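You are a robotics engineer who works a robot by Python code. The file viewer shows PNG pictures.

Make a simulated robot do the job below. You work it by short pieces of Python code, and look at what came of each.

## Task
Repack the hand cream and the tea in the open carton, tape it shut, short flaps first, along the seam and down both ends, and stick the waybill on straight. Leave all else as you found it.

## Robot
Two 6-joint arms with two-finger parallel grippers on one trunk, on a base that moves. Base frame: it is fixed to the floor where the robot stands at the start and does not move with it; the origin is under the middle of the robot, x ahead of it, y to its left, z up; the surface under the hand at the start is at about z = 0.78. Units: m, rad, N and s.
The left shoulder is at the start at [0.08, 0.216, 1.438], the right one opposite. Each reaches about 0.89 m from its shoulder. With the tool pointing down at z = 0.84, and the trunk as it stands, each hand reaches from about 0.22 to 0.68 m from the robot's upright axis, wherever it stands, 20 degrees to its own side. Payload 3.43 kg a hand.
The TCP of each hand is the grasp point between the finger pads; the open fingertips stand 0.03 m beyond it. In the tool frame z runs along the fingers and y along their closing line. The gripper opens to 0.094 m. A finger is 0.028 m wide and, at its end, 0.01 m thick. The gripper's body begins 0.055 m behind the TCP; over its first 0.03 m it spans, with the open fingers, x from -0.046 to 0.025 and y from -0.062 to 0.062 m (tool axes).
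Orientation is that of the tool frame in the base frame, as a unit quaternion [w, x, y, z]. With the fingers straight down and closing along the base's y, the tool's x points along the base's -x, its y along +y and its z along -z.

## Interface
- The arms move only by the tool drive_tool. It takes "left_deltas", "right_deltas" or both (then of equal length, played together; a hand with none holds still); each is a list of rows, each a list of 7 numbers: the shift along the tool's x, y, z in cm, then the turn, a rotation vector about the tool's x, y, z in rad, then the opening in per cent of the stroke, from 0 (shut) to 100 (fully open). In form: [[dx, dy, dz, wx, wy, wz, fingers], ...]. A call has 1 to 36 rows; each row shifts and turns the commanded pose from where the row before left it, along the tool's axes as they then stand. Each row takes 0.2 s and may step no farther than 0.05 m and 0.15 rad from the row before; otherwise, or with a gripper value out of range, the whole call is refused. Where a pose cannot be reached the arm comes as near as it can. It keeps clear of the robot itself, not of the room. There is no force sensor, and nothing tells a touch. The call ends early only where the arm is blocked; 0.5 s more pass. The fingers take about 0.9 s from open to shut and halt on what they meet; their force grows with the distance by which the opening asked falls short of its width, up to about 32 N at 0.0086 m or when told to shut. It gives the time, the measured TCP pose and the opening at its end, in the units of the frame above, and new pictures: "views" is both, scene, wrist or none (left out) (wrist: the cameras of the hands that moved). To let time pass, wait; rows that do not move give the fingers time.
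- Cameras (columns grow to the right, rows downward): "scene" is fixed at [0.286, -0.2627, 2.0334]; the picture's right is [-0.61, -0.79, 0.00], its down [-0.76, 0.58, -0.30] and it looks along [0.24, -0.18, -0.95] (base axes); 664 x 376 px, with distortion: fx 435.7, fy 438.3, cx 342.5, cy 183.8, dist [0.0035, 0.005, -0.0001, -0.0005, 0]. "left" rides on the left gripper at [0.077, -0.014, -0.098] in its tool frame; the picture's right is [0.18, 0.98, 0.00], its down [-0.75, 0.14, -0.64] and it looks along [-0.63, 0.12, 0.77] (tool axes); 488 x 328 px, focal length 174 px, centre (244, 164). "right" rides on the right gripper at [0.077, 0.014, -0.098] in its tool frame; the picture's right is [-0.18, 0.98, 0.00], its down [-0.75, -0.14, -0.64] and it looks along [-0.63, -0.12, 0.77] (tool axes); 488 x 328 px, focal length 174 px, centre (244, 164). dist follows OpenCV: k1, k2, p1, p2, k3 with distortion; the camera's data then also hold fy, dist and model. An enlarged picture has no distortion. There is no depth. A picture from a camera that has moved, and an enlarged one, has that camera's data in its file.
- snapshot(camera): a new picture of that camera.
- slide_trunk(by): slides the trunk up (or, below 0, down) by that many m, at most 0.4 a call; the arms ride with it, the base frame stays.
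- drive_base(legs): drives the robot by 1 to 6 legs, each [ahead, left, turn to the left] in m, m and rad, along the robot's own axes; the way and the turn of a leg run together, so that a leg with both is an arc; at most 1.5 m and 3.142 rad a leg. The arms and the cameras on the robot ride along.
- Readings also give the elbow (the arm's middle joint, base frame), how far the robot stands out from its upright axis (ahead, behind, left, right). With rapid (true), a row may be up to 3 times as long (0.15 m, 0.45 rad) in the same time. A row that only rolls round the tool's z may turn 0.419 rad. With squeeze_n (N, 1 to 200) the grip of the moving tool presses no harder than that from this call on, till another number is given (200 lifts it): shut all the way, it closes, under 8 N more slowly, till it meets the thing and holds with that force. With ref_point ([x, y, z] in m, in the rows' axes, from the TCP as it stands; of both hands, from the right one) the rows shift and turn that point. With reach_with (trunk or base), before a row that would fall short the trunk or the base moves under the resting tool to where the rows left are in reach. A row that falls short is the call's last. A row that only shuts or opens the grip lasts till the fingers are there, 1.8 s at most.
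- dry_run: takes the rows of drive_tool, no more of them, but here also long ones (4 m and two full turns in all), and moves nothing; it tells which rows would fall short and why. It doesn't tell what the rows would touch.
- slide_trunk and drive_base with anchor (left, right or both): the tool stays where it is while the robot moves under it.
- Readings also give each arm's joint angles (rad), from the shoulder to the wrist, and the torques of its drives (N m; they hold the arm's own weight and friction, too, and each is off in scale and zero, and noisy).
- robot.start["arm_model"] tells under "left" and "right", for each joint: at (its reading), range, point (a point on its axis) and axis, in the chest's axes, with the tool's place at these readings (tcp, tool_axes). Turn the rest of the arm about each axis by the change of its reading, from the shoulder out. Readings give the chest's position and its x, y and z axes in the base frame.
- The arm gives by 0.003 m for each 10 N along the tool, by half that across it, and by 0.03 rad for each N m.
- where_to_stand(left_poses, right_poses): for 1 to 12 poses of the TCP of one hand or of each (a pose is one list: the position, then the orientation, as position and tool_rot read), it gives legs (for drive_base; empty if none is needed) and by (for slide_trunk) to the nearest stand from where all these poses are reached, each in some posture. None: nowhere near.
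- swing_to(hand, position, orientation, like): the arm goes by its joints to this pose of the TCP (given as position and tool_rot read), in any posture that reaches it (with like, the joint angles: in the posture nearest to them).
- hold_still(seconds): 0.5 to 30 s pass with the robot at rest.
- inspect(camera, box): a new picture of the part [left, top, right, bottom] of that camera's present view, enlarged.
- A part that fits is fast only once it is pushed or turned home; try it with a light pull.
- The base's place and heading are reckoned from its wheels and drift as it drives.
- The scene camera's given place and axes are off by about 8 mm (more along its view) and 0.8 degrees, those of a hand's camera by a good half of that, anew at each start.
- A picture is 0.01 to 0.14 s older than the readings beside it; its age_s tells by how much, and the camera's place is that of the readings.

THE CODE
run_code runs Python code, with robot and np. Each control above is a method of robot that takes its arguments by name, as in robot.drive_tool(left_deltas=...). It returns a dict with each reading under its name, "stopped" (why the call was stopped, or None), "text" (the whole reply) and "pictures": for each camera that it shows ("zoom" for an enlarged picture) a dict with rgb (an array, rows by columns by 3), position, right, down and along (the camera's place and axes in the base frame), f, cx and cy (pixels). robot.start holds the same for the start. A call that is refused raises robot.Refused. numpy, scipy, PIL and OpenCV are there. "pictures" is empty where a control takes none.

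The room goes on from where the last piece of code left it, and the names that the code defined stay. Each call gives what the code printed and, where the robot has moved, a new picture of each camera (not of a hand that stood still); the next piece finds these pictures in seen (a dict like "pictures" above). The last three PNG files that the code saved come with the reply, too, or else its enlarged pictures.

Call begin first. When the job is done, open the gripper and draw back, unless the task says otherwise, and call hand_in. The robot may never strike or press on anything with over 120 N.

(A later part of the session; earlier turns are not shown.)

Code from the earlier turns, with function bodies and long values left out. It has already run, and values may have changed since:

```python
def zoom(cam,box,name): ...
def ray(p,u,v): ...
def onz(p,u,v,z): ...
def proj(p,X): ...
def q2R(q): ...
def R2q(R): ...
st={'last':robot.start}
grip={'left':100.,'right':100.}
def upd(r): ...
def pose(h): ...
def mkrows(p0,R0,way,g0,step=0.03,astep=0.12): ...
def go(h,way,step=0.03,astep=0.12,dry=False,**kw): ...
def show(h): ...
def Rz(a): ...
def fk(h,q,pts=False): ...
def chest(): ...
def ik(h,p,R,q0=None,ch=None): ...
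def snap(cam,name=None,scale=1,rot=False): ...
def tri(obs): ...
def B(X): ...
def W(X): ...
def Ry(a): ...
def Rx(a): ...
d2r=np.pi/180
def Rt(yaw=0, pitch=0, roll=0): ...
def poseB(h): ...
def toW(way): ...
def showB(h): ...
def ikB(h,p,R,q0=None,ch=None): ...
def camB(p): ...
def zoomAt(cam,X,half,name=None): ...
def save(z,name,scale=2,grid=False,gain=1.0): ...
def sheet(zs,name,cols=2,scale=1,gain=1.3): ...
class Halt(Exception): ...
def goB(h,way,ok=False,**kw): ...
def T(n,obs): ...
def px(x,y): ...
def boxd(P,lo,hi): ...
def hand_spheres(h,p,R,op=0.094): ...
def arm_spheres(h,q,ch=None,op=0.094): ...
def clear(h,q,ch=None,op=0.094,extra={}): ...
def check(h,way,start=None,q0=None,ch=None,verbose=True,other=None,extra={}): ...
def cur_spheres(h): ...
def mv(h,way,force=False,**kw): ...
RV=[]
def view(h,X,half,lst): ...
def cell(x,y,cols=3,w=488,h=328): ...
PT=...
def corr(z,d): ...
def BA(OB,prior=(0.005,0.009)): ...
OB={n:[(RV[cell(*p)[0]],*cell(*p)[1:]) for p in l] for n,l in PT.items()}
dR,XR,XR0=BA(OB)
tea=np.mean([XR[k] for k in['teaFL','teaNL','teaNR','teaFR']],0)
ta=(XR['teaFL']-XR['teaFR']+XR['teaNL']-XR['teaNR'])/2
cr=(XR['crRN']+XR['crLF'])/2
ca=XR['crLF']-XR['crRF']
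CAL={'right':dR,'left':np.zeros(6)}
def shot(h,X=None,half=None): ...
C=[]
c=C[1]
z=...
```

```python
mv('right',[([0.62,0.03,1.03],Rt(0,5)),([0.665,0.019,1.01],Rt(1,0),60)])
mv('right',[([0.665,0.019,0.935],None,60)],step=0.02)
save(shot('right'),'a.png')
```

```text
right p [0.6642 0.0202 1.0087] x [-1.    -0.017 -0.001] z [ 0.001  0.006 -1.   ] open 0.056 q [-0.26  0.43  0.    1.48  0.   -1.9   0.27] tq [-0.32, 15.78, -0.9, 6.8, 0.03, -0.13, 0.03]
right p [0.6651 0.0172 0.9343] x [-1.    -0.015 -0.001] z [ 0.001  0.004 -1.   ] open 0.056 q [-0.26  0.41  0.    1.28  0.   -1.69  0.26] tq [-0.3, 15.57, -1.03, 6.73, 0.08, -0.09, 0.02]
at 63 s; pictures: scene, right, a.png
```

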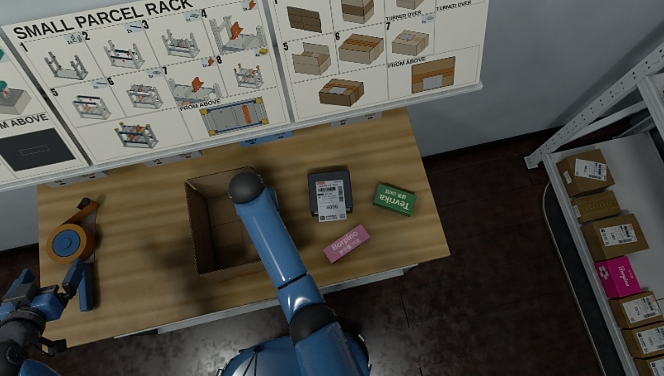

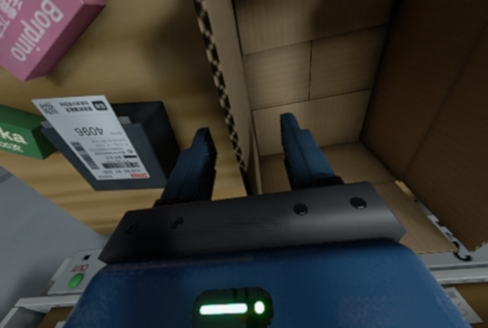

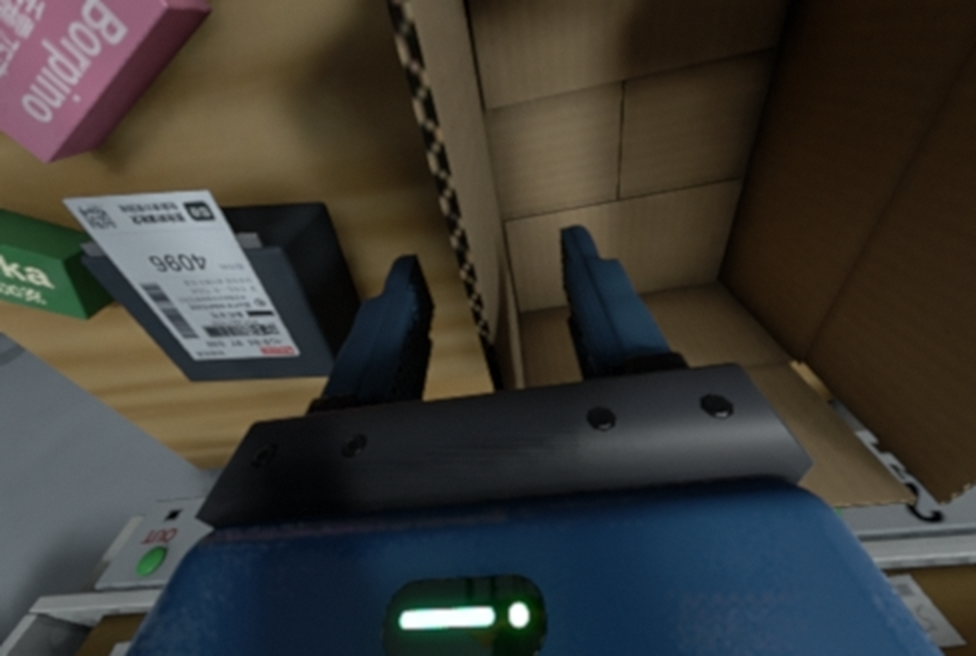

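```python
def gripto(h,g,n=1,**kw):
    r=upd(robot.drive_tool(**{h+'_deltas':[[0,0,0,0,0,0,g]]*n},**kw)); grip[h]=g; print(h,'opening',r[h+'_opening']); return r
gripto('right',0,squeeze_n=25)
p0,R0=poseB('right')
c0=np.array([0.666,0.109,p0[2]]);c1=np.array([0.597,0.19,p0[2]]);off=p0-c0
way=[]
for t in np.linspace(0,1,10)[1:]:
    a=-91*t*d2r
    way.append((c0+(c1-c0)*t+Rz(a)@off+[0,0,0.001],Rz(a)@R0))
mv('right',way[:4],step=0.012,astep=0.06)
S1=snap('scene','a.png',1.5)
```

```text
right opening 0.0073
right p [0.5762 0.0764 0.9358] x [-0.773  0.635  0.002] z [ 0.001  0.004 -1.   ] open 0.0073 q [-0.44  0.22  0.    1.55  0.   -1.78  1.15] tq [0.13, 12.97, -1.15, 6.79, 0.15, -0.04, -0.05]
at 68 s; pictures: scene, right, a.png
```

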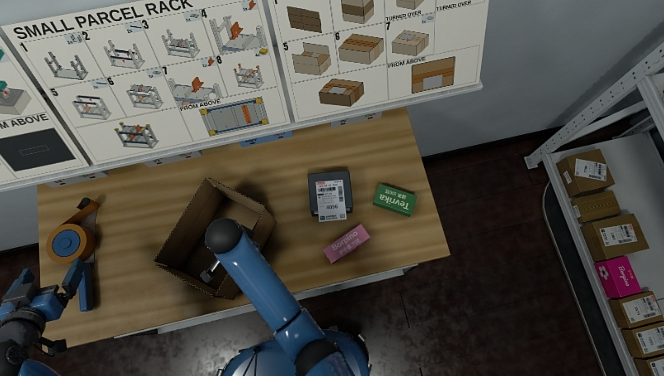

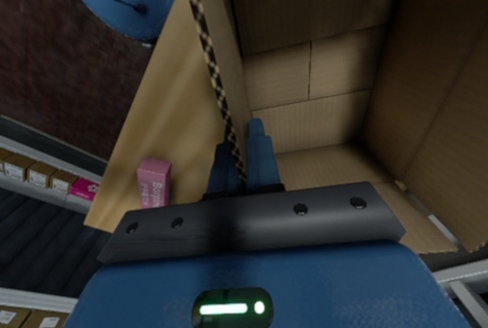

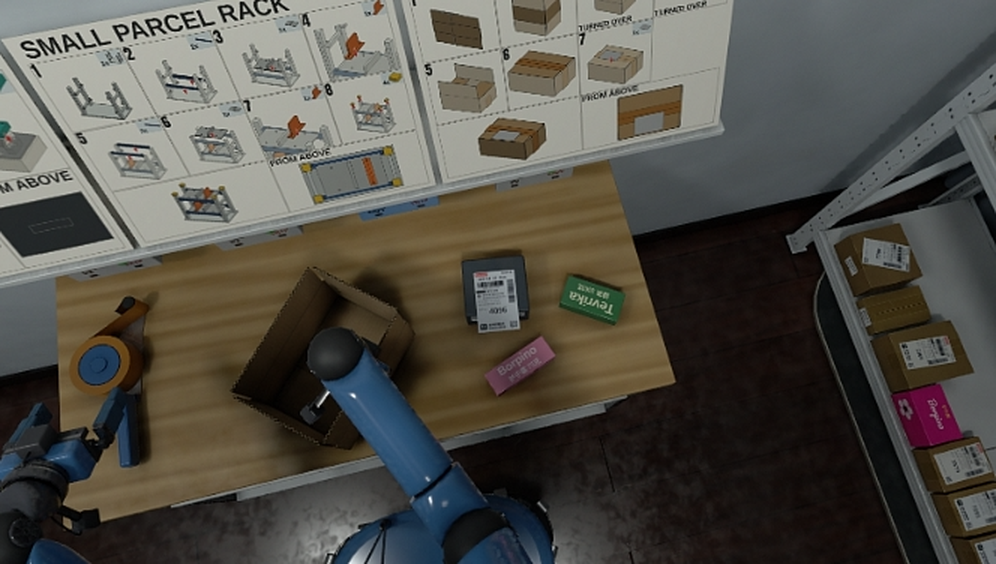

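```python
mv('right',way[4:],step=0.012,astep=0.06)
gripto('right',50)
p,R=poseB('right')
mv('right',[([p[0],p[1],1.003],None)],step=0.025)
mv('right',[([0.55,0.17,1.04],Rt(-30,12)),([0.55,0.17,1.05],Rt(0,15))])
C=[shot('right')];save(C[0],'a.png')
```

```text
right p [0.5053 0.1936 0.9353] x [ 0.005  1.    -0.002] z [ 0.003 -0.002 -1.   ] open 0.0073 q [-0.76  0.25  0.    1.52 -0.   -1.77  2.35] tq [0.46, 13.18, -1.12, 6.97, 0.08, -0.09, 0.0]
right opening 0.0472
right p [0.5063 0.192  1.0057] x [0.005 1.    0.001] z [ 0.003  0.001 -1.   ] open 0.0472 q [-0.76  0.29  0.    1.68 -0.   -1.97  2.35] tq [0.41, 14.12, -1.14, 6.27, 0.08, -0.11, -0.01]
right p [0.5478 0.1695 1.0489] x [-0.965 -0.    -0.262] z [ 0.262 -0.002 -0.965] open 0.0472 q [-0.74  0.26  0.    1.84 -0.19 -1.9   0.67] tq [0.56, 13.29, -1.13, 5.86, -0.09, 0.23, 0.03]
at 77 s; pictures: scene, right, a.png
```

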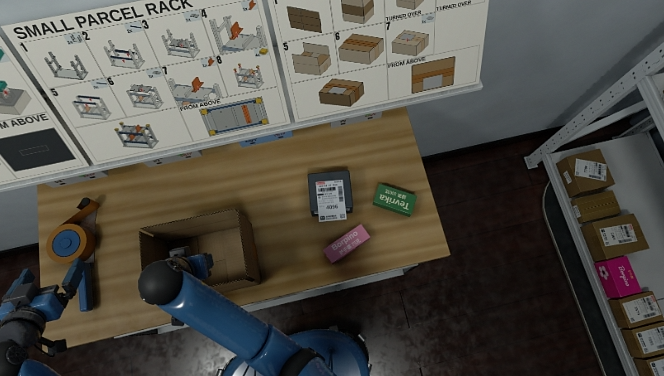

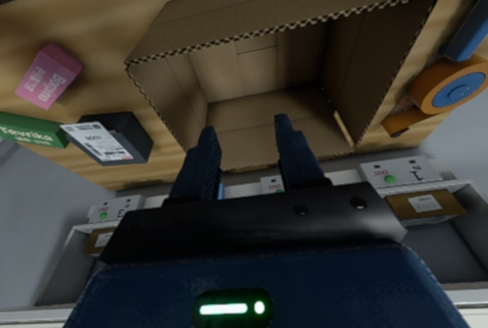

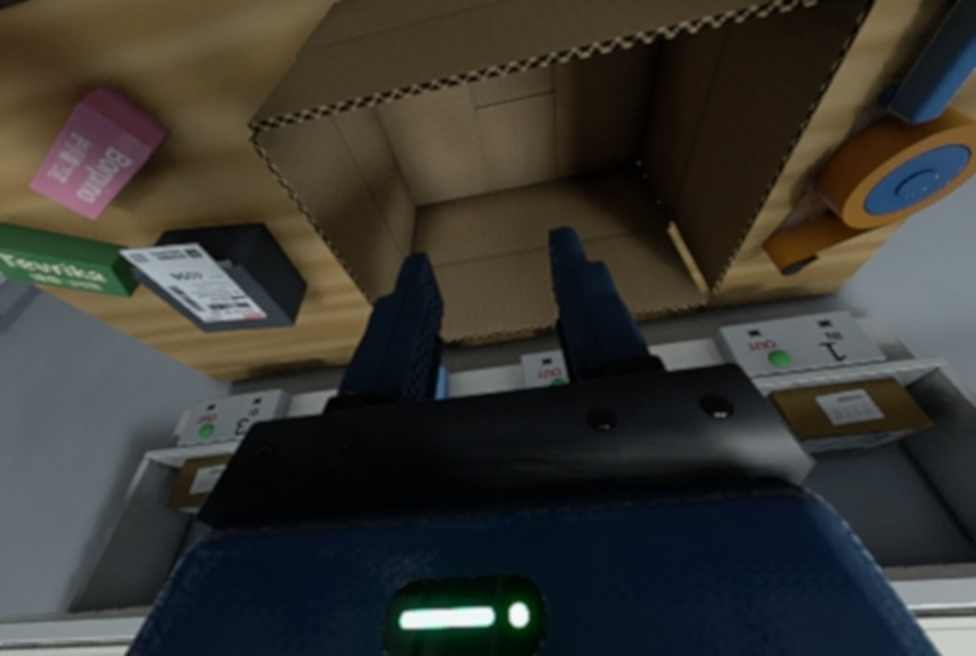

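```python
c=C[0]
print('near flap R',onz(c,258/2,125/2,0.962).round(4),onz(c,800/2,2/2,0.962).round(4),'far flap L',onz(c,707/2,303/2,0.962).round(4),onz(c,448/2,343/2,0.962).round(4),'short L far',onz(c,713/2,292/2,0.962).round(4),'short R',onz(c,252/2,135/2,0.962).round(4),onz(c,370/2,303/2,0.962).round(4))
print('floor',onz(c,416/2,206/2,0.786).round(4),onz(c,639/2,164/2,0.786).round(4))
mv('right',[([0.60,0.15,1.02],Rt(0,0),100)])
mv('left',[([0.56,0.46,1.14],Rt(-70,35))])
LL=shot('left');save(LL,'a.png',gain=1.3)
z=shot('left',[0.58,0.15,1.10],110);save(z,'b.png',gain=1.5)
```

```text
near flap R [0.5083 0.0788 0.962 ] [0.5078 0.2929 0.962 ] far flap L [0.6886 0.3193 0.962 ] [0.6949 0.112  0.962 ] short L far [0.6754 0.3193 0.962 ] short R [0.5115 0.0734 0.962 ] [0.6303 0.0722 0.962 ]
floor [0.6775 0.0769 0.786 ] [0.6765 0.3172 0.786 ]
right p [0.6017 0.1523 1.0176] x [-1.    -0.     0.006] z [-0.006  0.001 -1.   ] open 0.0939 q [-0.56  0.43  0.    1.5   0.   -1.94  0.58] tq [0.55, 16.15, -0.89, 6.33, 0.02, -0.04, -0.06]
REFUSED by me 0.0748 0.0 {'shelf': 0.13800666690034608, 'rack': 0.21803124541310404, 'bench': 0.28274628655499134, 'other': 0.16811420748754638} [ 0.61  0.24  0.    1.91  0.77 -2.01 -1.4 ]
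Traceback (most recent call last):
  File "code27", line 5, in <module>
    mv('left',[([0.56,0.46,1.14],Rt(-70,35))])
    ~~^^^^^^^^^^^^^^^^^^^^^^^^^^^^^^^^^^^^^^^^
  File "code17", line 48, in mv
    print('REFUSED by me',round(err,4),round(mar,2),mn,q.round(2)); raise Halt('precheck')
                                                                    ^^^^^^^^^^^^^^^^^^^^^^
Halt: precheck
at 78 s; pictures: scene, right
```

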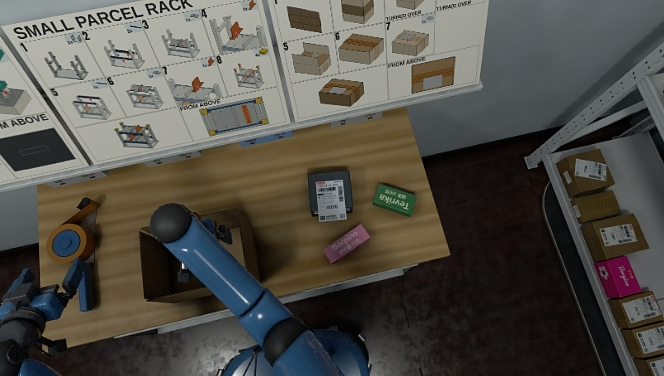

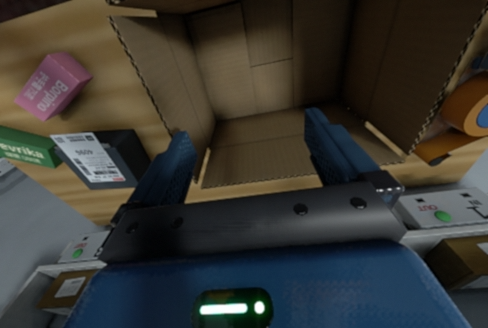

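```python
for p,R in [([0.60,0.44,1.05],Rt(-50,45)),([0.62,0.44,1.04],Rt(-60,45)),([0.60,0.42,1.06],Rt(-45,55))]:
    check('left',[(p,R)],other=cur_spheres('right'))
mv('left',[([0.60,0.42,1.06],Rt(-45,55))])
LL=shot('left');save(LL,'a.png',gain=1.3)
z=shot('left',[0.58,0.15,1.10],90);save(z,'b.png',gain=1.5)
```

```text
check left err 0.0000 margin 0.21 jump 0.16 {'shelf': 0.149, 'rack': 0.21, 'bench': 0.241, 'other': 0.162} qend [ 0.61  0.17  0.    1.8   0.81 -1.8  -1.24]
check left err 0.0000 margin 0.16 jump 0.16 {'shelf': 0.123, 'rack': 0.187, 'bench': 0.231, 'other': 0.162} qend [ 0.58  0.28  0.    1.62  0.82 -1.85 -1.39]
check left err 0.0000 margin 0.34 jump 0.15 {'shelf': 0.152, 'rack': 0.21, 'bench': 0.245, 'other': 0.141} qend [ 0.62  0.08  0.    1.85  0.95 -1.67 -1.19]
left p [0.6    0.4211 1.0591] x [-0.401  0.405 -0.822] z [ 0.583 -0.579 -0.57 ] open 0.0939 q [ 0.63  0.08  0.    1.84  0.96 -1.66 -1.2 ] tq [-0.17, 12.98, -0.73, 5.63, 0.67, 0.23, -0.02]
at 80 s; pictures: scene, left, a.png, b.png
```

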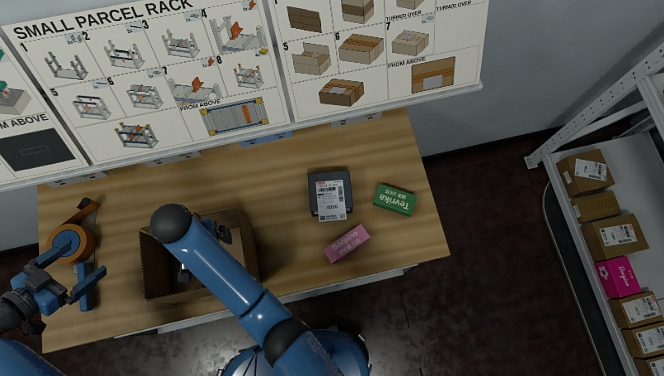

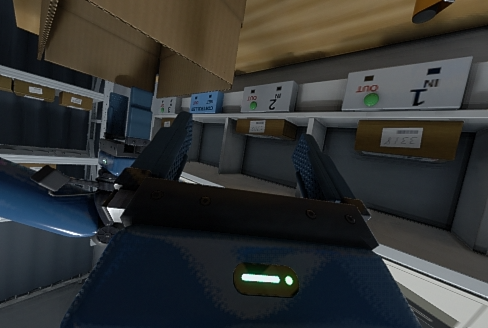

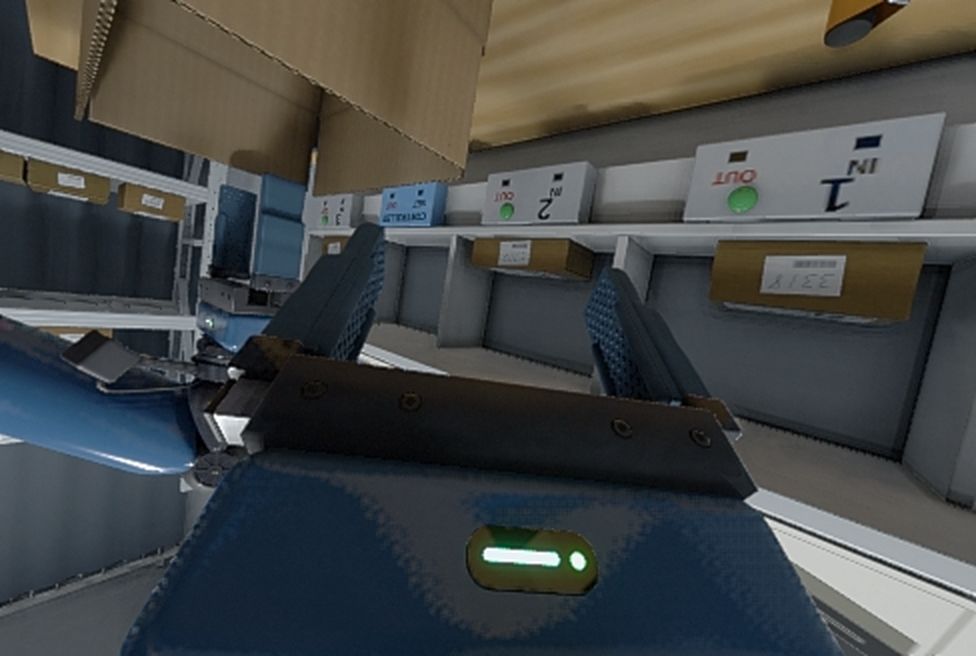

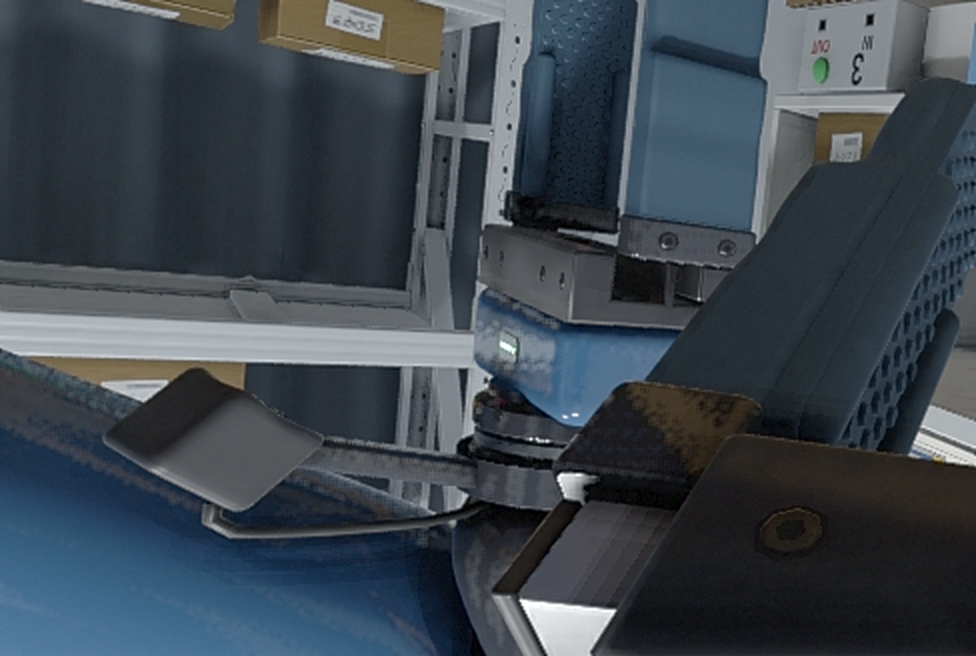

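```python
def onplane(p,u,v,P0,n):
    o,d=ray(p,u,v); return o+d*((np.array(P0)-o)@np.array(n))/(d@np.array(n))
pr,Rr=poseB('right')
for n,(u,v,y) in dict(c1=(105,437,-0.0),c2=(200,369,0.0),c2b=(235,395,0.03),c3=(322,437,0.028),c4=(245,510,0.028),c5=(150,475,0.03),cable=(205,520,0.014),wrist=(452,560,0),fin=(640,100,0.06)).items():
    X=onplane(z,u/2,v/2,pr+Rr[:,1]*y,Rr[:,1]); print(n,(Rr.T@(X-pr)).round(3))
```

```text
c1 [ 0.094  0.    -0.111]
c2 [ 0.08  -0.    -0.094]
c2b [ 0.076  0.03  -0.095]
c3 [ 0.061  0.028 -0.106]
c4 [ 0.073  0.028 -0.123]
c5 [ 0.088  0.03  -0.113]
cable [ 0.078  0.014 -0.129]
wrist [ 0.028  0.    -0.15 ]
fin [ 0.01   0.06  -0.011]
at 80 s; pictures: none, as the robot has not moved
```

```python
mv('left',[([0.58,0.48,1.06],Rt(-45,35))])
a=np.radians(60.1); tg=np.array([0.6566,-0.3473,0])+0.016*np.array([np.cos(a),np.sin(a),0])
mv('right',[([0.60,-0.1,1.0],Rt(20,0)),([tg[0],tg[1],0.95],Rt(60.1,0),90),([tg[0],tg[1],0.88],None,90)],step=0.04)
z=shot('right');save(z,'a.png',gain=1.2)
for k in['teaFL','teaNL','teaNR','teaFR']: print(k,proj(z,XR[k])*2)
check('right',[([tg[0],tg[1],0.817],None,90)])
```

```text
left p [0.5808 0.4805 1.0598] x [-0.584  0.577 -0.571] z [ 0.403 -0.405 -0.821] open 0.0939 q [ 0.65  0.2   0.    1.86  0.64 -1.91 -1.18] tq [-0.52, 14.18, -0.87, 4.82, 0.46, 0.21, -0.12]
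right p [ 0.6654 -0.3362  0.882 ] x [-0.498 -0.867  0.003] z [-0.    -0.003 -1.   ] open 0.0845 q [ 0.44  0.53  0.    0.92 -0.   -1.44 -1.47] tq [-0.19, 17.17, -0.93, 6.53, -0.05, -0.09, 0.01]
teaFL [460.90378394 303.83852059]
teaNL [562.2884251  291.05743573]
teaNR [547.8161692   32.15097198]
teaFR [393.7257397   61.14353101]
check right err 0.0000 margin 0.38 jump 0.24 {'shelf': 0.082, 'rack': 0.13, 'bench': 0.007} qend [ 0.44  0.68  0.    0.42 -0.   -1.1  -1.47]
at 85 s; pictures: scene, right, left, a.png
```

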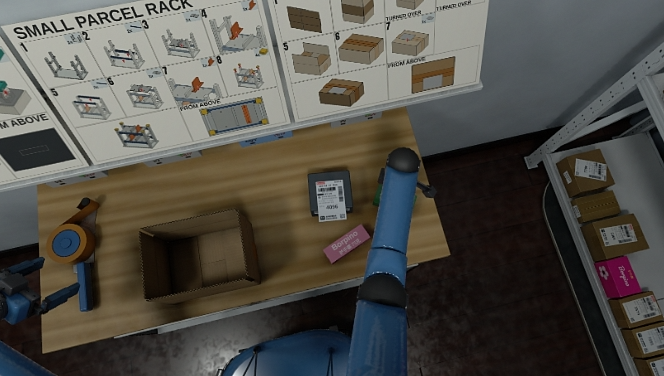

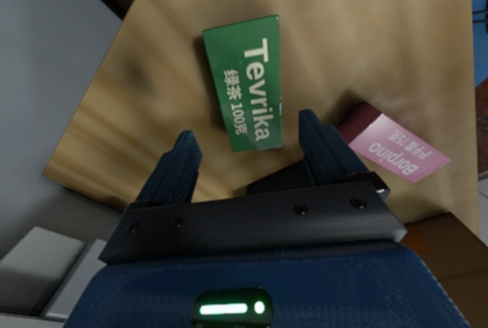

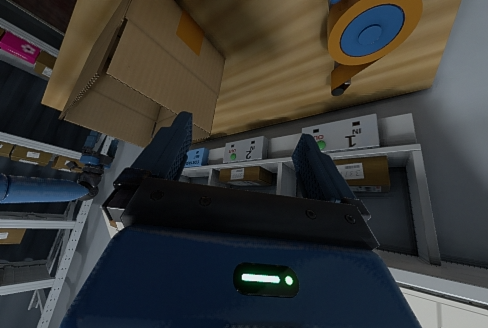

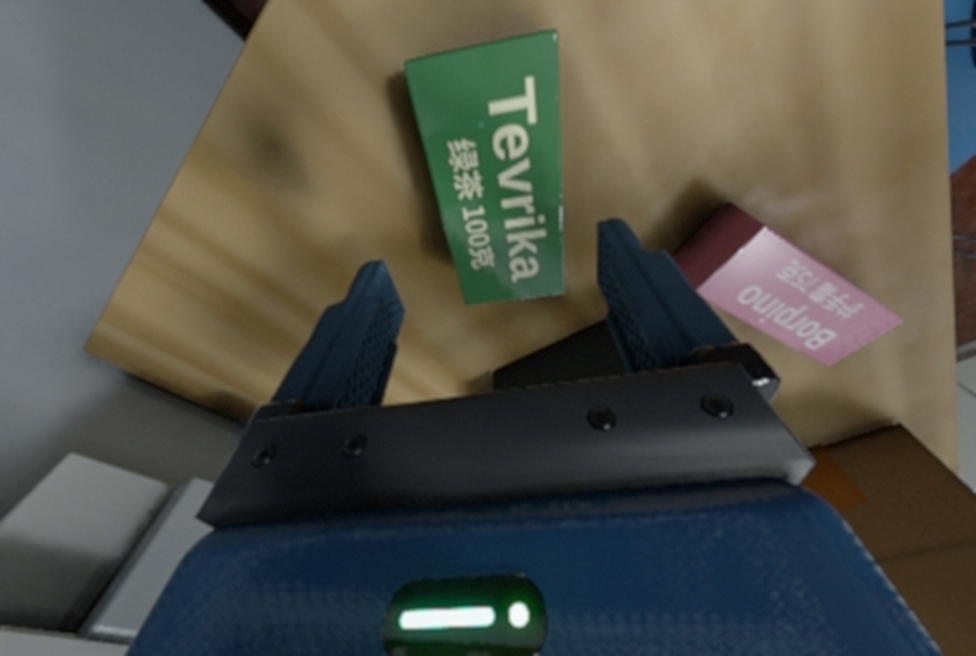

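```python
R=Rt(60.5,0); tg2=tg+R[:,1]*0.002
mv('right',[([tg2[0],tg2[1],0.84],R,90),([tg2[0],tg2[1],0.816],R,90,0.012)],step=0.02)
gripto('right',0,squeeze_n=14)
pg,Rg=poseB('right')
mv('right',[([pg[0],pg[1],0.84],None,0,0.012),([pg[0],pg[1],1.015],None,0)],step=0.03)
save(shot('right'),'a.png',gain=1.2)
check('right',[([0.65,-0.05,1.018],Rt(25,0)),([0.619,0.24,1.018],Rt(0,0)),([0.619,0.24,0.825],Rt(0,0))],other=cur_spheres('left'))
```

```text
right p [ 0.6617 -0.332   0.8162] x [-0.491 -0.871 -0.005] z [ 0.     0.006 -1.   ] open 0.0845 q [ 0.44  0.67  0.    0.45  0.   -1.11 -1.48] tq [0.04, 18.02, -0.95, 5.34, 0.04, -0.27, -0.01]
right opening 0.0622
right p [ 0.6603 -0.3294  1.0185] x [-0.493 -0.87  -0.004] z [-0.004  0.007 -1.   ] open 0.0382 q [ 0.44  0.51  0.    1.38  0.   -1.9  -1.48] tq [0.34, 17.3, -0.73, 5.92, 0.13, -0.2, -0.06]
check right err 0.0196 margin 0.03 jump 0.34 {'shelf': 0.052, 'rack': 0.135, 'bench': 0.025, 'other': 0.128} qend [-0.67  0.82  0.    0.22  0.   -1.    0.69]
at 92 s; pictures: scene, right, a.png
```

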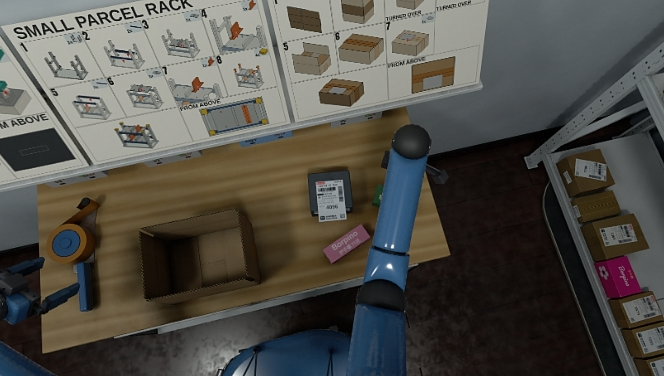

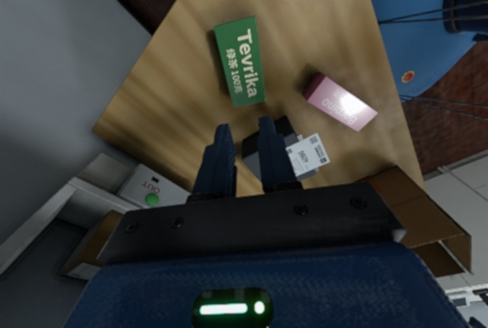

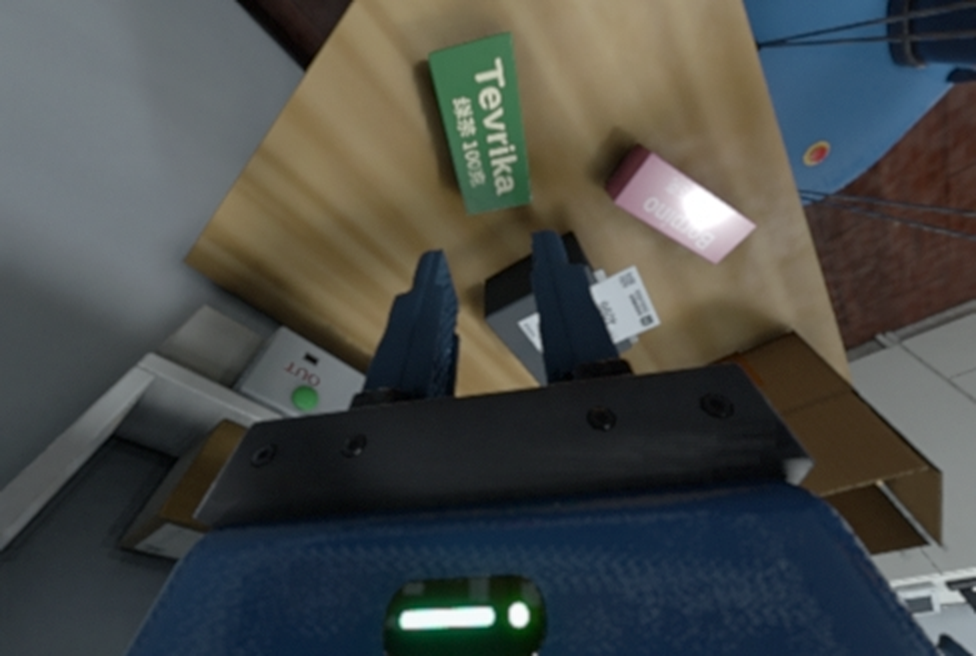

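```python
z=shot('right')
for k in['teaFL','teaNL','teaNR','teaFR']: print(k,proj(z,XR[k])*2)
print(st['last']['text'])
r=upd(robot.hold_still(seconds=1)); print(r['right_opening'])
r=gripto('right',0); print(r['clock'])
r=gripto('right',90); print(r['clock'])
r=gripto('right',0); print(r['clock'])
r=gripto('right',90); print(r['clock'])
r=gripto('right',0,squeeze_n=200); print(r['clock'])
r=gripto('right',90); print(r['clock'])
```

```text
teaFL [458.81192881 211.21399508]
teaNL [525.79751656 200.89458817]
teaNR [507.81399815  29.15808374]
teaFR [421.36722573  44.69245499]
clock: 91.2
left_position: [0.7279, 0.1953, 1.0598]
left_tool_rot: [0.245, 0.543, 0.785, -0.172]
left_opening: 0.0939
left_joint angles: [0.646, 0.204, 0.0, 1.862, 0.644, -1.909, -1.178]
left_joint torques: [-0.12, 14.73, -0.57, 5.16, 0.5, 0.19, -0.07]
left_elbow: [0.3985, 0.2366, 1.1094]
right_position: [0.4632, -0.5744, 1.0185]
right_tool_rot: [0.001, -0.308, 0.951, 0.004]
right_opening: 0.0382
right_joint angles: [0.44, 0.506, 0.0, 1.384, 0.005, -1.895, -1.475]
right_joint torques: [0.34, 17.3, -0.73, 5.92, 0.13, -0.2, -0.06]
right_elbow: [0.2555, -0.3425, 1.1566]
right joints allow a turn about the tool's z of: [4.363, -1.396]
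trunk travel left (down, up): [-0.789, 0.051]
robot x, y, heading: [0.132, 0.0419, -0.411]
stands out: [0.606, 0.397, 0.523, 0.521]
chest position: [0.1317, 0.0458, 1.4563]
chest axes: [[0.9167, -0.3997, -0.0001], [0.3997, 0.9167, -0.0002], [0.0002, 0.0001, 1.0]]
0.0
right opening 0.0
94.0
right opening 0.084
95.2
right opening 0.0
99.9
right opening 0.0848
101.3
right opening 0.0
102.7
right opening 0.0844
104.1
at 104 s; pictures: scene, right
```

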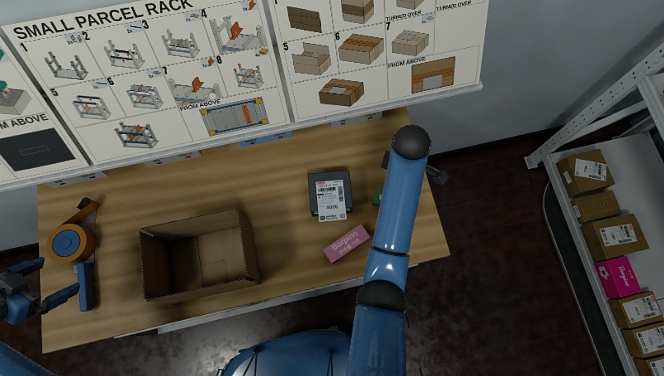

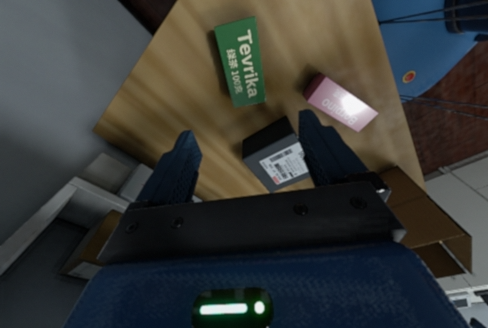

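```python
z=shot('right')
cs=np.array([onz(z,u/2,v/2,0.814) for u,v in [(469,213),(530,204),(511,33),(429,53)]]); print(cs.round(4))
ce=cs.mean(0); ax=(cs[0]+cs[1]-cs[2]-cs[3])/2; a=np.arctan2(ax[1],ax[0]); print(ce,np.degrees(a))
R=Rt(np.degrees(a),0); tg=ce-0.016*R[:,0]
mv('right',[([tg[0],tg[1],0.88],R,90)],step=0.04)
z=shot('right'); save(z,'a.png'); print([ (proj(z,c)*2).round(0) for c in cs])
mv('right',[([tg[0],tg[1],0.84],R,90),([tg[0],tg[1],0.815],R,90,0.012)],step=0.02)
def wait(s=1.0): return upd(robot.hold_still(seconds=s))
gripto('right',0,squeeze_n=22)
for i in range(3): print(wait(1)['right_opening'])
pg,Rg=poseB('right')
mv('right',[([pg[0],pg[1],0.83],None,0,0.005)])
print(wait(1)['right_opening'])
```

```text
[[ 0.7041 -0.3075  0.814 ]
 [ 0.6581 -0.2794  0.814 ]
 [ 0.6018 -0.3804  0.814 ]
 [ 0.6509 -0.4078  0.814 ]]
[ 0.65372483 -0.34377509  0.814     ] 61.43615995849295
right p [ 0.6609 -0.3287  0.8763] x [-0.476 -0.879 -0.003] z [-0.005  0.006 -1.   ] open 0.0844 q [ 0.44  0.52  0.    0.93  0.   -1.45 -1.49] tq [-0.08, 17.15, -1.04, 6.66, 0.01, -0.21, 0.03]
[array([459., 304.]), array([553., 293.]), array([537.,  27.]), array([386.,  61.])]
right p [ 0.6626 -0.3309  0.8165] x [-0.478 -0.878  0.005] z [-0.    -0.006 -1.   ] open 0.0844 q [ 0.44  0.66  0.    0.45 -0.   -1.11 -1.49] tq [-0.05, 17.87, -0.84, 5.43, 0.06, -0.25, 0.03]
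right opening 0.0616
0.0616
0.0616
0.0616
right p [ 0.6631 -0.3306  0.8302] x [-0.478 -0.878  0.001] z [ 0.008 -0.006 -1.   ] open 0.0616 q [ 0.44  0.6   0.    0.62 -0.   -1.21 -1.49] tq [0.37, 18.81, -1.1, 5.63, 0.01, -0.1, 0.01]
0.0616
at 114 s; pictures: scene, right, a.png
```

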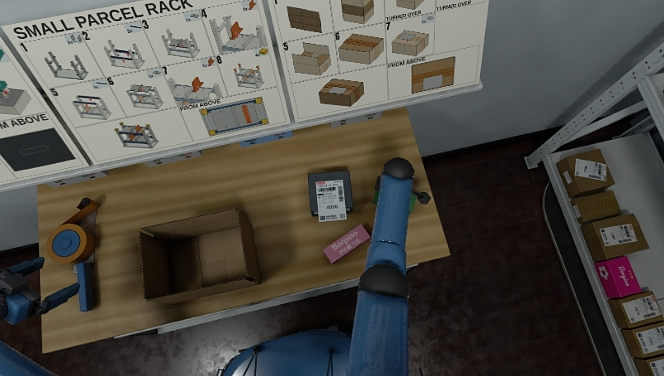

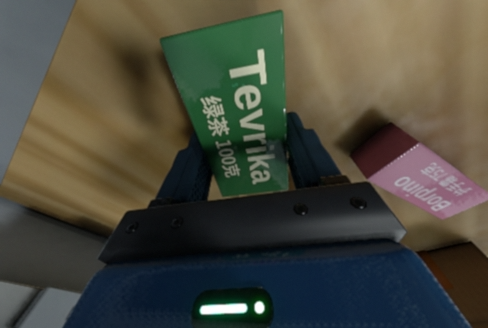

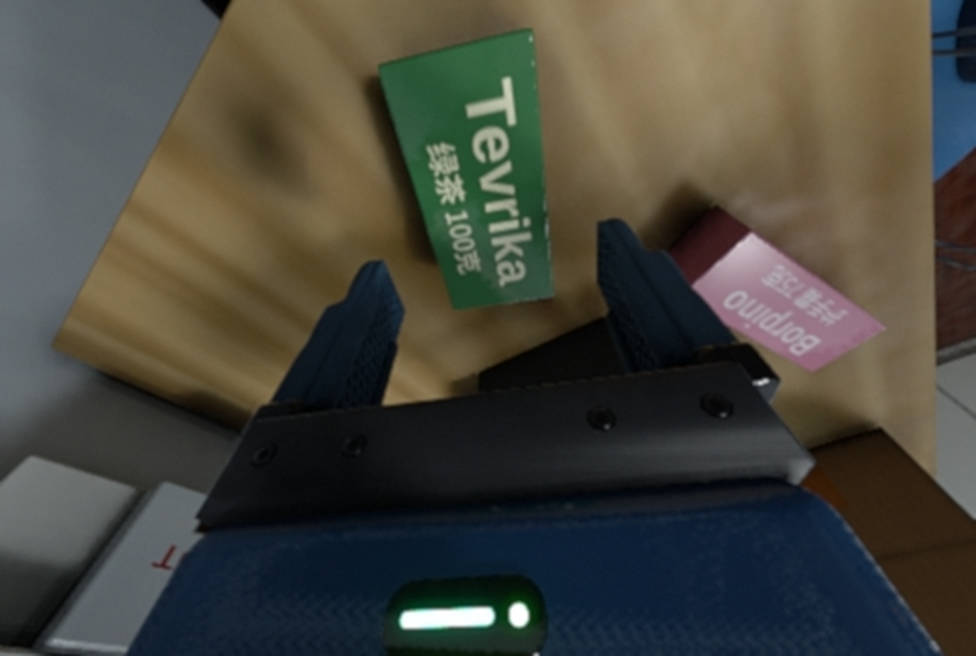

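```python
z=shot('right'); save(z,'a.png')
print('on table',[ (proj(z,c)*2).round(0) for c in cs]); print('lifted',[ (proj(z,c+[0,0,0.014])*2).round(0) for c in cs])
s=zoom('scene',[350,160,450,230],'b.png')
```

```text
on table [array([457., 366.]), array([574., 355.]), array([568.,  22.]), array([352.,  69.])]
lifted [array([454., 389.]), array([580., 379.]), array([579.,  20.]), array([333.,  73.])]
at 114 s; pictures: a.png, b.png
```

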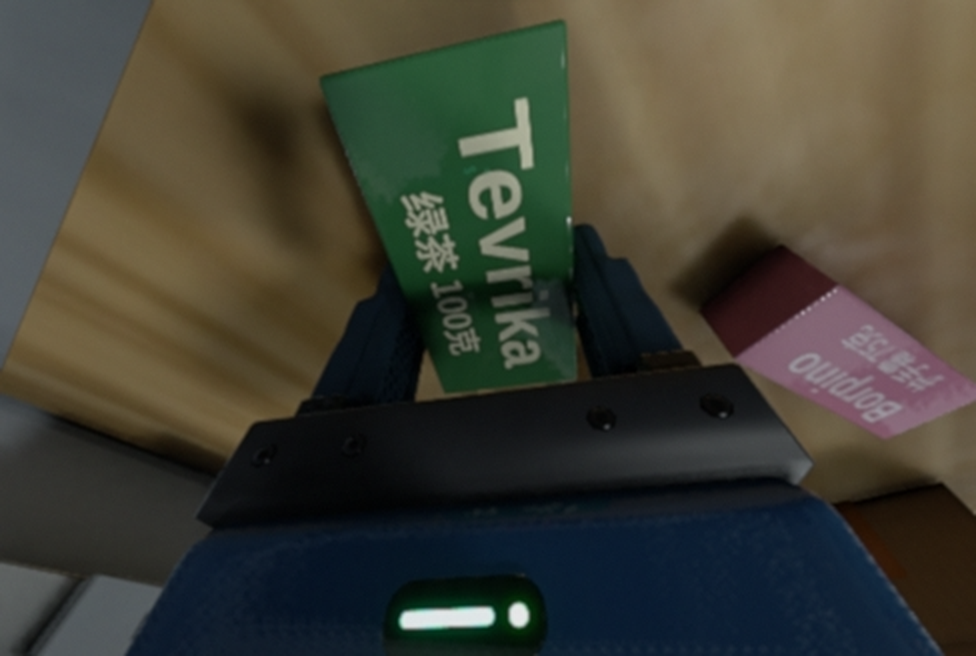

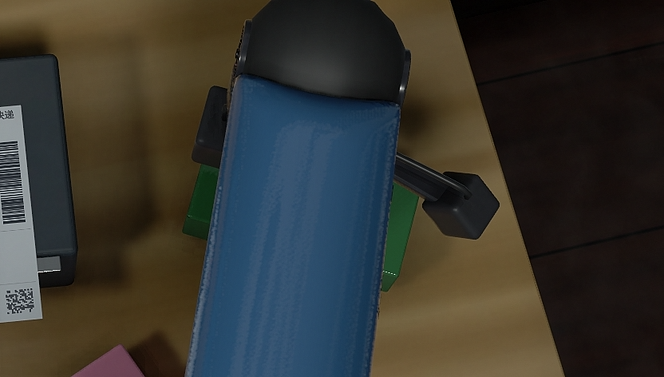

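```python
mv('right',[([pg[0],pg[1],0.88],None,0,0.012)])
assert st['last']['right_opening']>0.06
mv('right',[([pg[0],pg[1],1.015],None,0,0.02)])
assert st['last']['right_opening']>0.06
mv('right',[([0.65,-0.05,1.018],Rt(25,0)),([0.619,0.238,1.018],Rt(0,0))],step=0.025,astep=0.08)
z=shot('right'); save(z,'a.png')
zl=shot('left'); save(zl,'b.png')
```

```text
right p [ 0.663  -0.3305  0.8791] x [-0.478 -0.878  0.001] z [ 0.007 -0.004 -1.   ] open 0.0616 q [ 0.44  0.51  0.    0.94 -0.   -1.44 -1.49] tq [0.26, 18.47, -1.08, 6.68, 0.09, -0.03, -0.02]
right p [ 0.6638 -0.3308  1.0157] x [-0.478 -0.878  0.001] z [ 0.008 -0.006 -1.   ] open 0.0616 q [ 0.44  0.5   0.    1.38 -0.   -1.88 -1.49] tq [0.2, 18.39, -0.86, 6.51, 0.09, -0.16, -0.03]
right p [0.6185 0.2368 1.0182] x [-1.    -0.002  0.008] z [-0.008 -0.002 -1.   ] open 0.0616 q [-0.67  0.63  0.    1.18  0.   -1.81  0.69] tq [0.44, 19.33, -0.85, 7.1, 0.21, -0.29, -0.06]
at 123 s; pictures: scene, right, a.png, b.png
```

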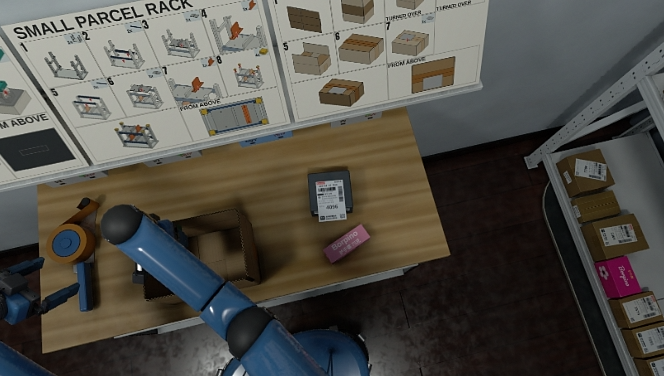

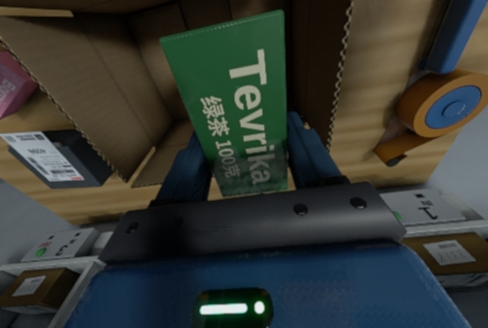

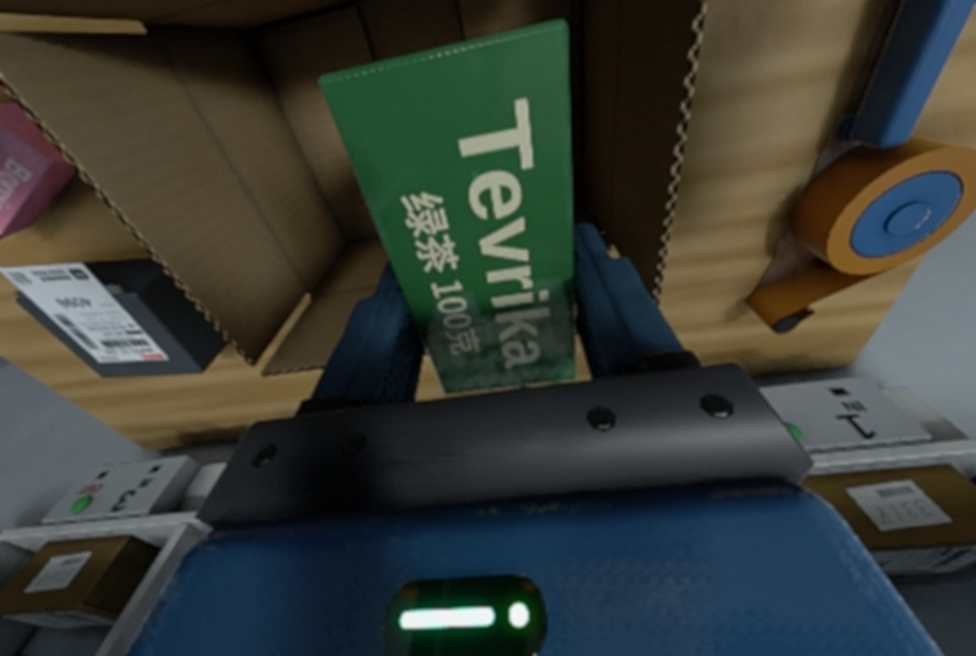

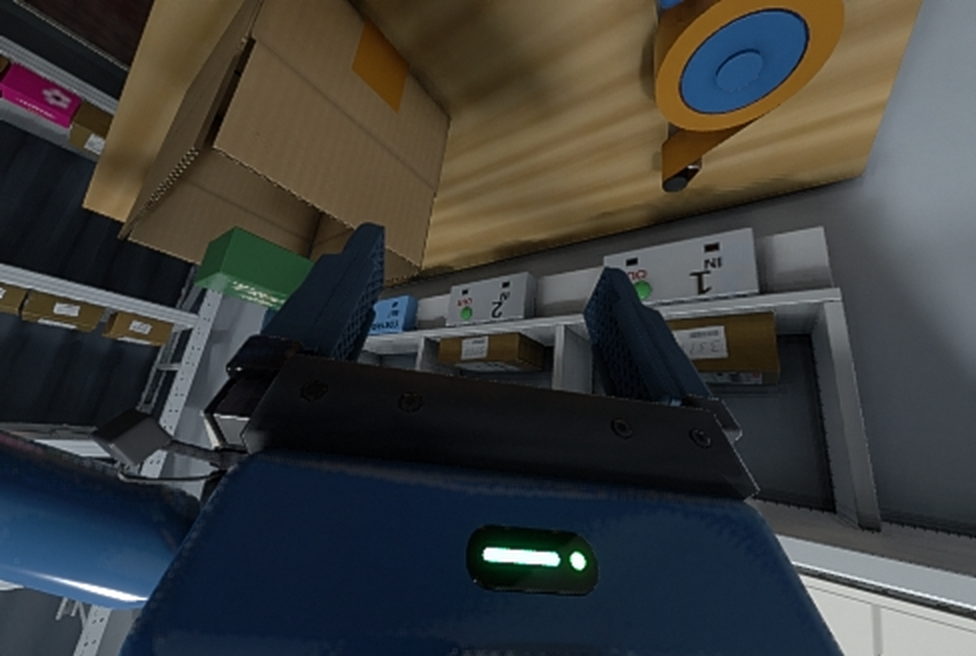

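```python
mv('right',[([0.619,0.238,0.92],Rt(0,0))],step=0.02)
r=upd(robot.slide_trunk(by=-0.06)); showB('right'); showB('left')
zl=shot('left'); save(zl,'b.png')
s=zoom('scene',[110,185,290,320],'a.png')
```

```text
right p [0.6196 0.2419 0.9199] x [-1.    -0.004  0.   ] z [ 0.  0. -1.] open 0.0616 q [-0.67  0.65  0.    0.82  0.   -1.48  0.69] tq [0.12, 19.67, -1.09, 7.04, 0.17, -0.14, 0.0]
right p [0.6195 0.2395 0.8601] x [-1.    -0.004  0.   ] z [ 0.  0. -1.] open 0.0616 q [-0.67  0.65  0.    0.83  0.   -1.48  0.69] tq [0.2, 20.3, -0.88, 6.16, 0.13, -0.03, -0.02]
left p [0.5805 0.4811 1.0001] x [-0.584  0.578 -0.57 ] z [ 0.403 -0.403 -0.822] open 0.0939 q [ 0.65  0.2   0.    1.86  0.64 -1.91 -1.18] tq [-0.64, 14.27, -0.81, 4.72, 0.37, 0.3, -0.14]
at 125 s; pictures: scene, right, left, b.png, a.png
```

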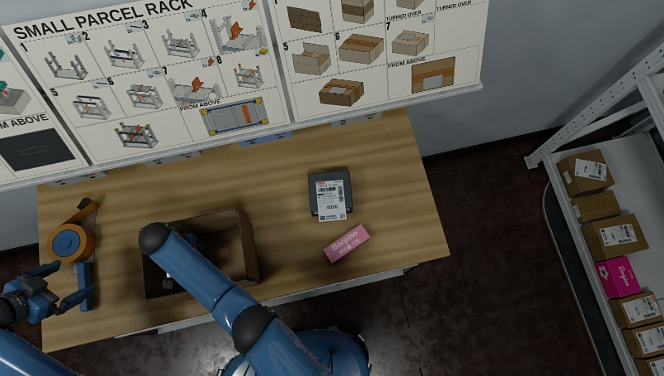

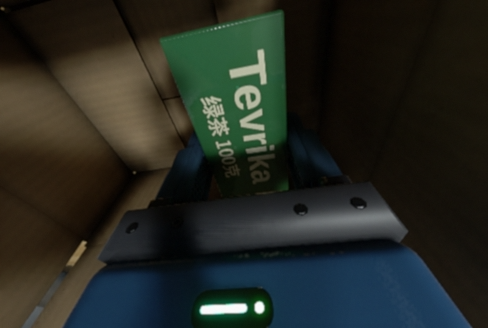

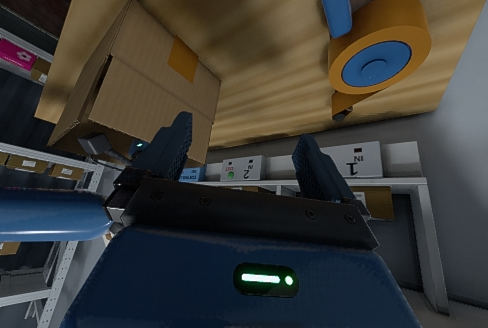

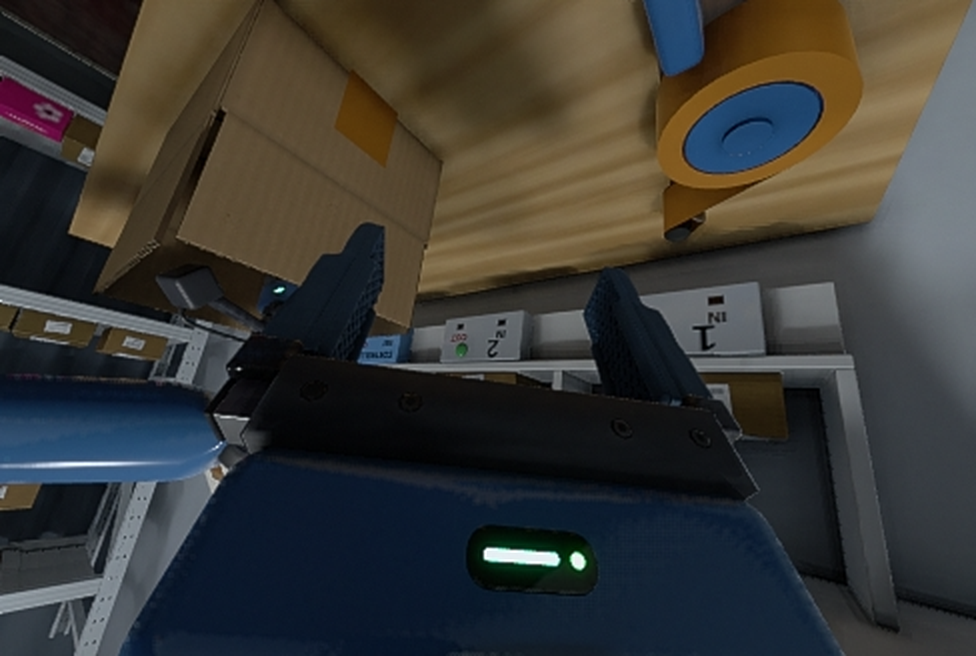

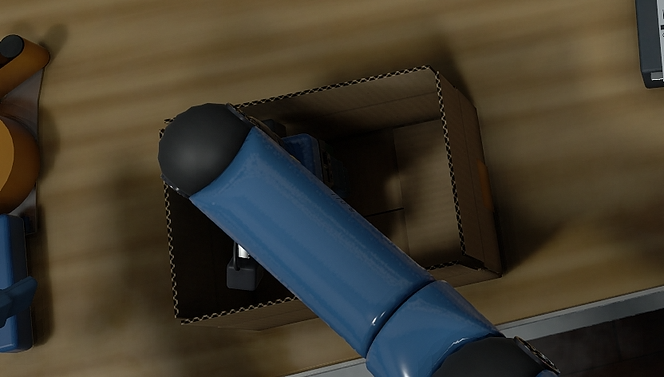

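```python
mv('right',[([0.619,0.24,0.835],Rt(0,0)),([0.619,0.24,0.824],None,None,0.005)],step=0.012)
gripto('right',76,squeeze_n=200)
z=shot('right'); save(z,'a.png',gain=1.5)
mv('right',[([0.619,0.24,0.93],Rt(0,0))],step=0.02)
r=upd(robot.slide_trunk(by=0.06))
mv('right',[([0.615,0.22,1.015],Rt(0,0))],step=0.02)
z=shot('right'); save(z,'b.png',gain=1.5)
```

```text
right p [0.6187 0.2409 0.8244] x [-1.     0.004 -0.002] z [ 0.002  0.002 -1.   ] open 0.0616 q [-0.67  0.72  0.    0.59  0.   -1.3   0.7 ] tq [0.6, 20.49, -1.03, 6.26, 0.15, -0.06, -0.03]
right opening 0.0714
right p [0.6178 0.24   0.9304] x [-1.     0.004 -0.003] z [ 0.003  0.005 -1.   ] open 0.0714 q [-0.67  0.62  0.    1.1   0.   -1.72  0.7 ] tq [0.36, 19.0, -1.14, 6.04, 0.1, -0.19, -0.06]
right p [0.6153 0.2196 1.016 ] x [-1.    -0.004  0.   ] z [-0.     0.002 -1.   ] open 0.0714 q [-0.65  0.58  0.    1.26  0.   -1.84  0.66] tq [-0.09, 18.84, -1.07, 6.04, 0.04, -0.15, 0.04]
at 131 s; pictures: scene, right, left, a.png, b.png
```

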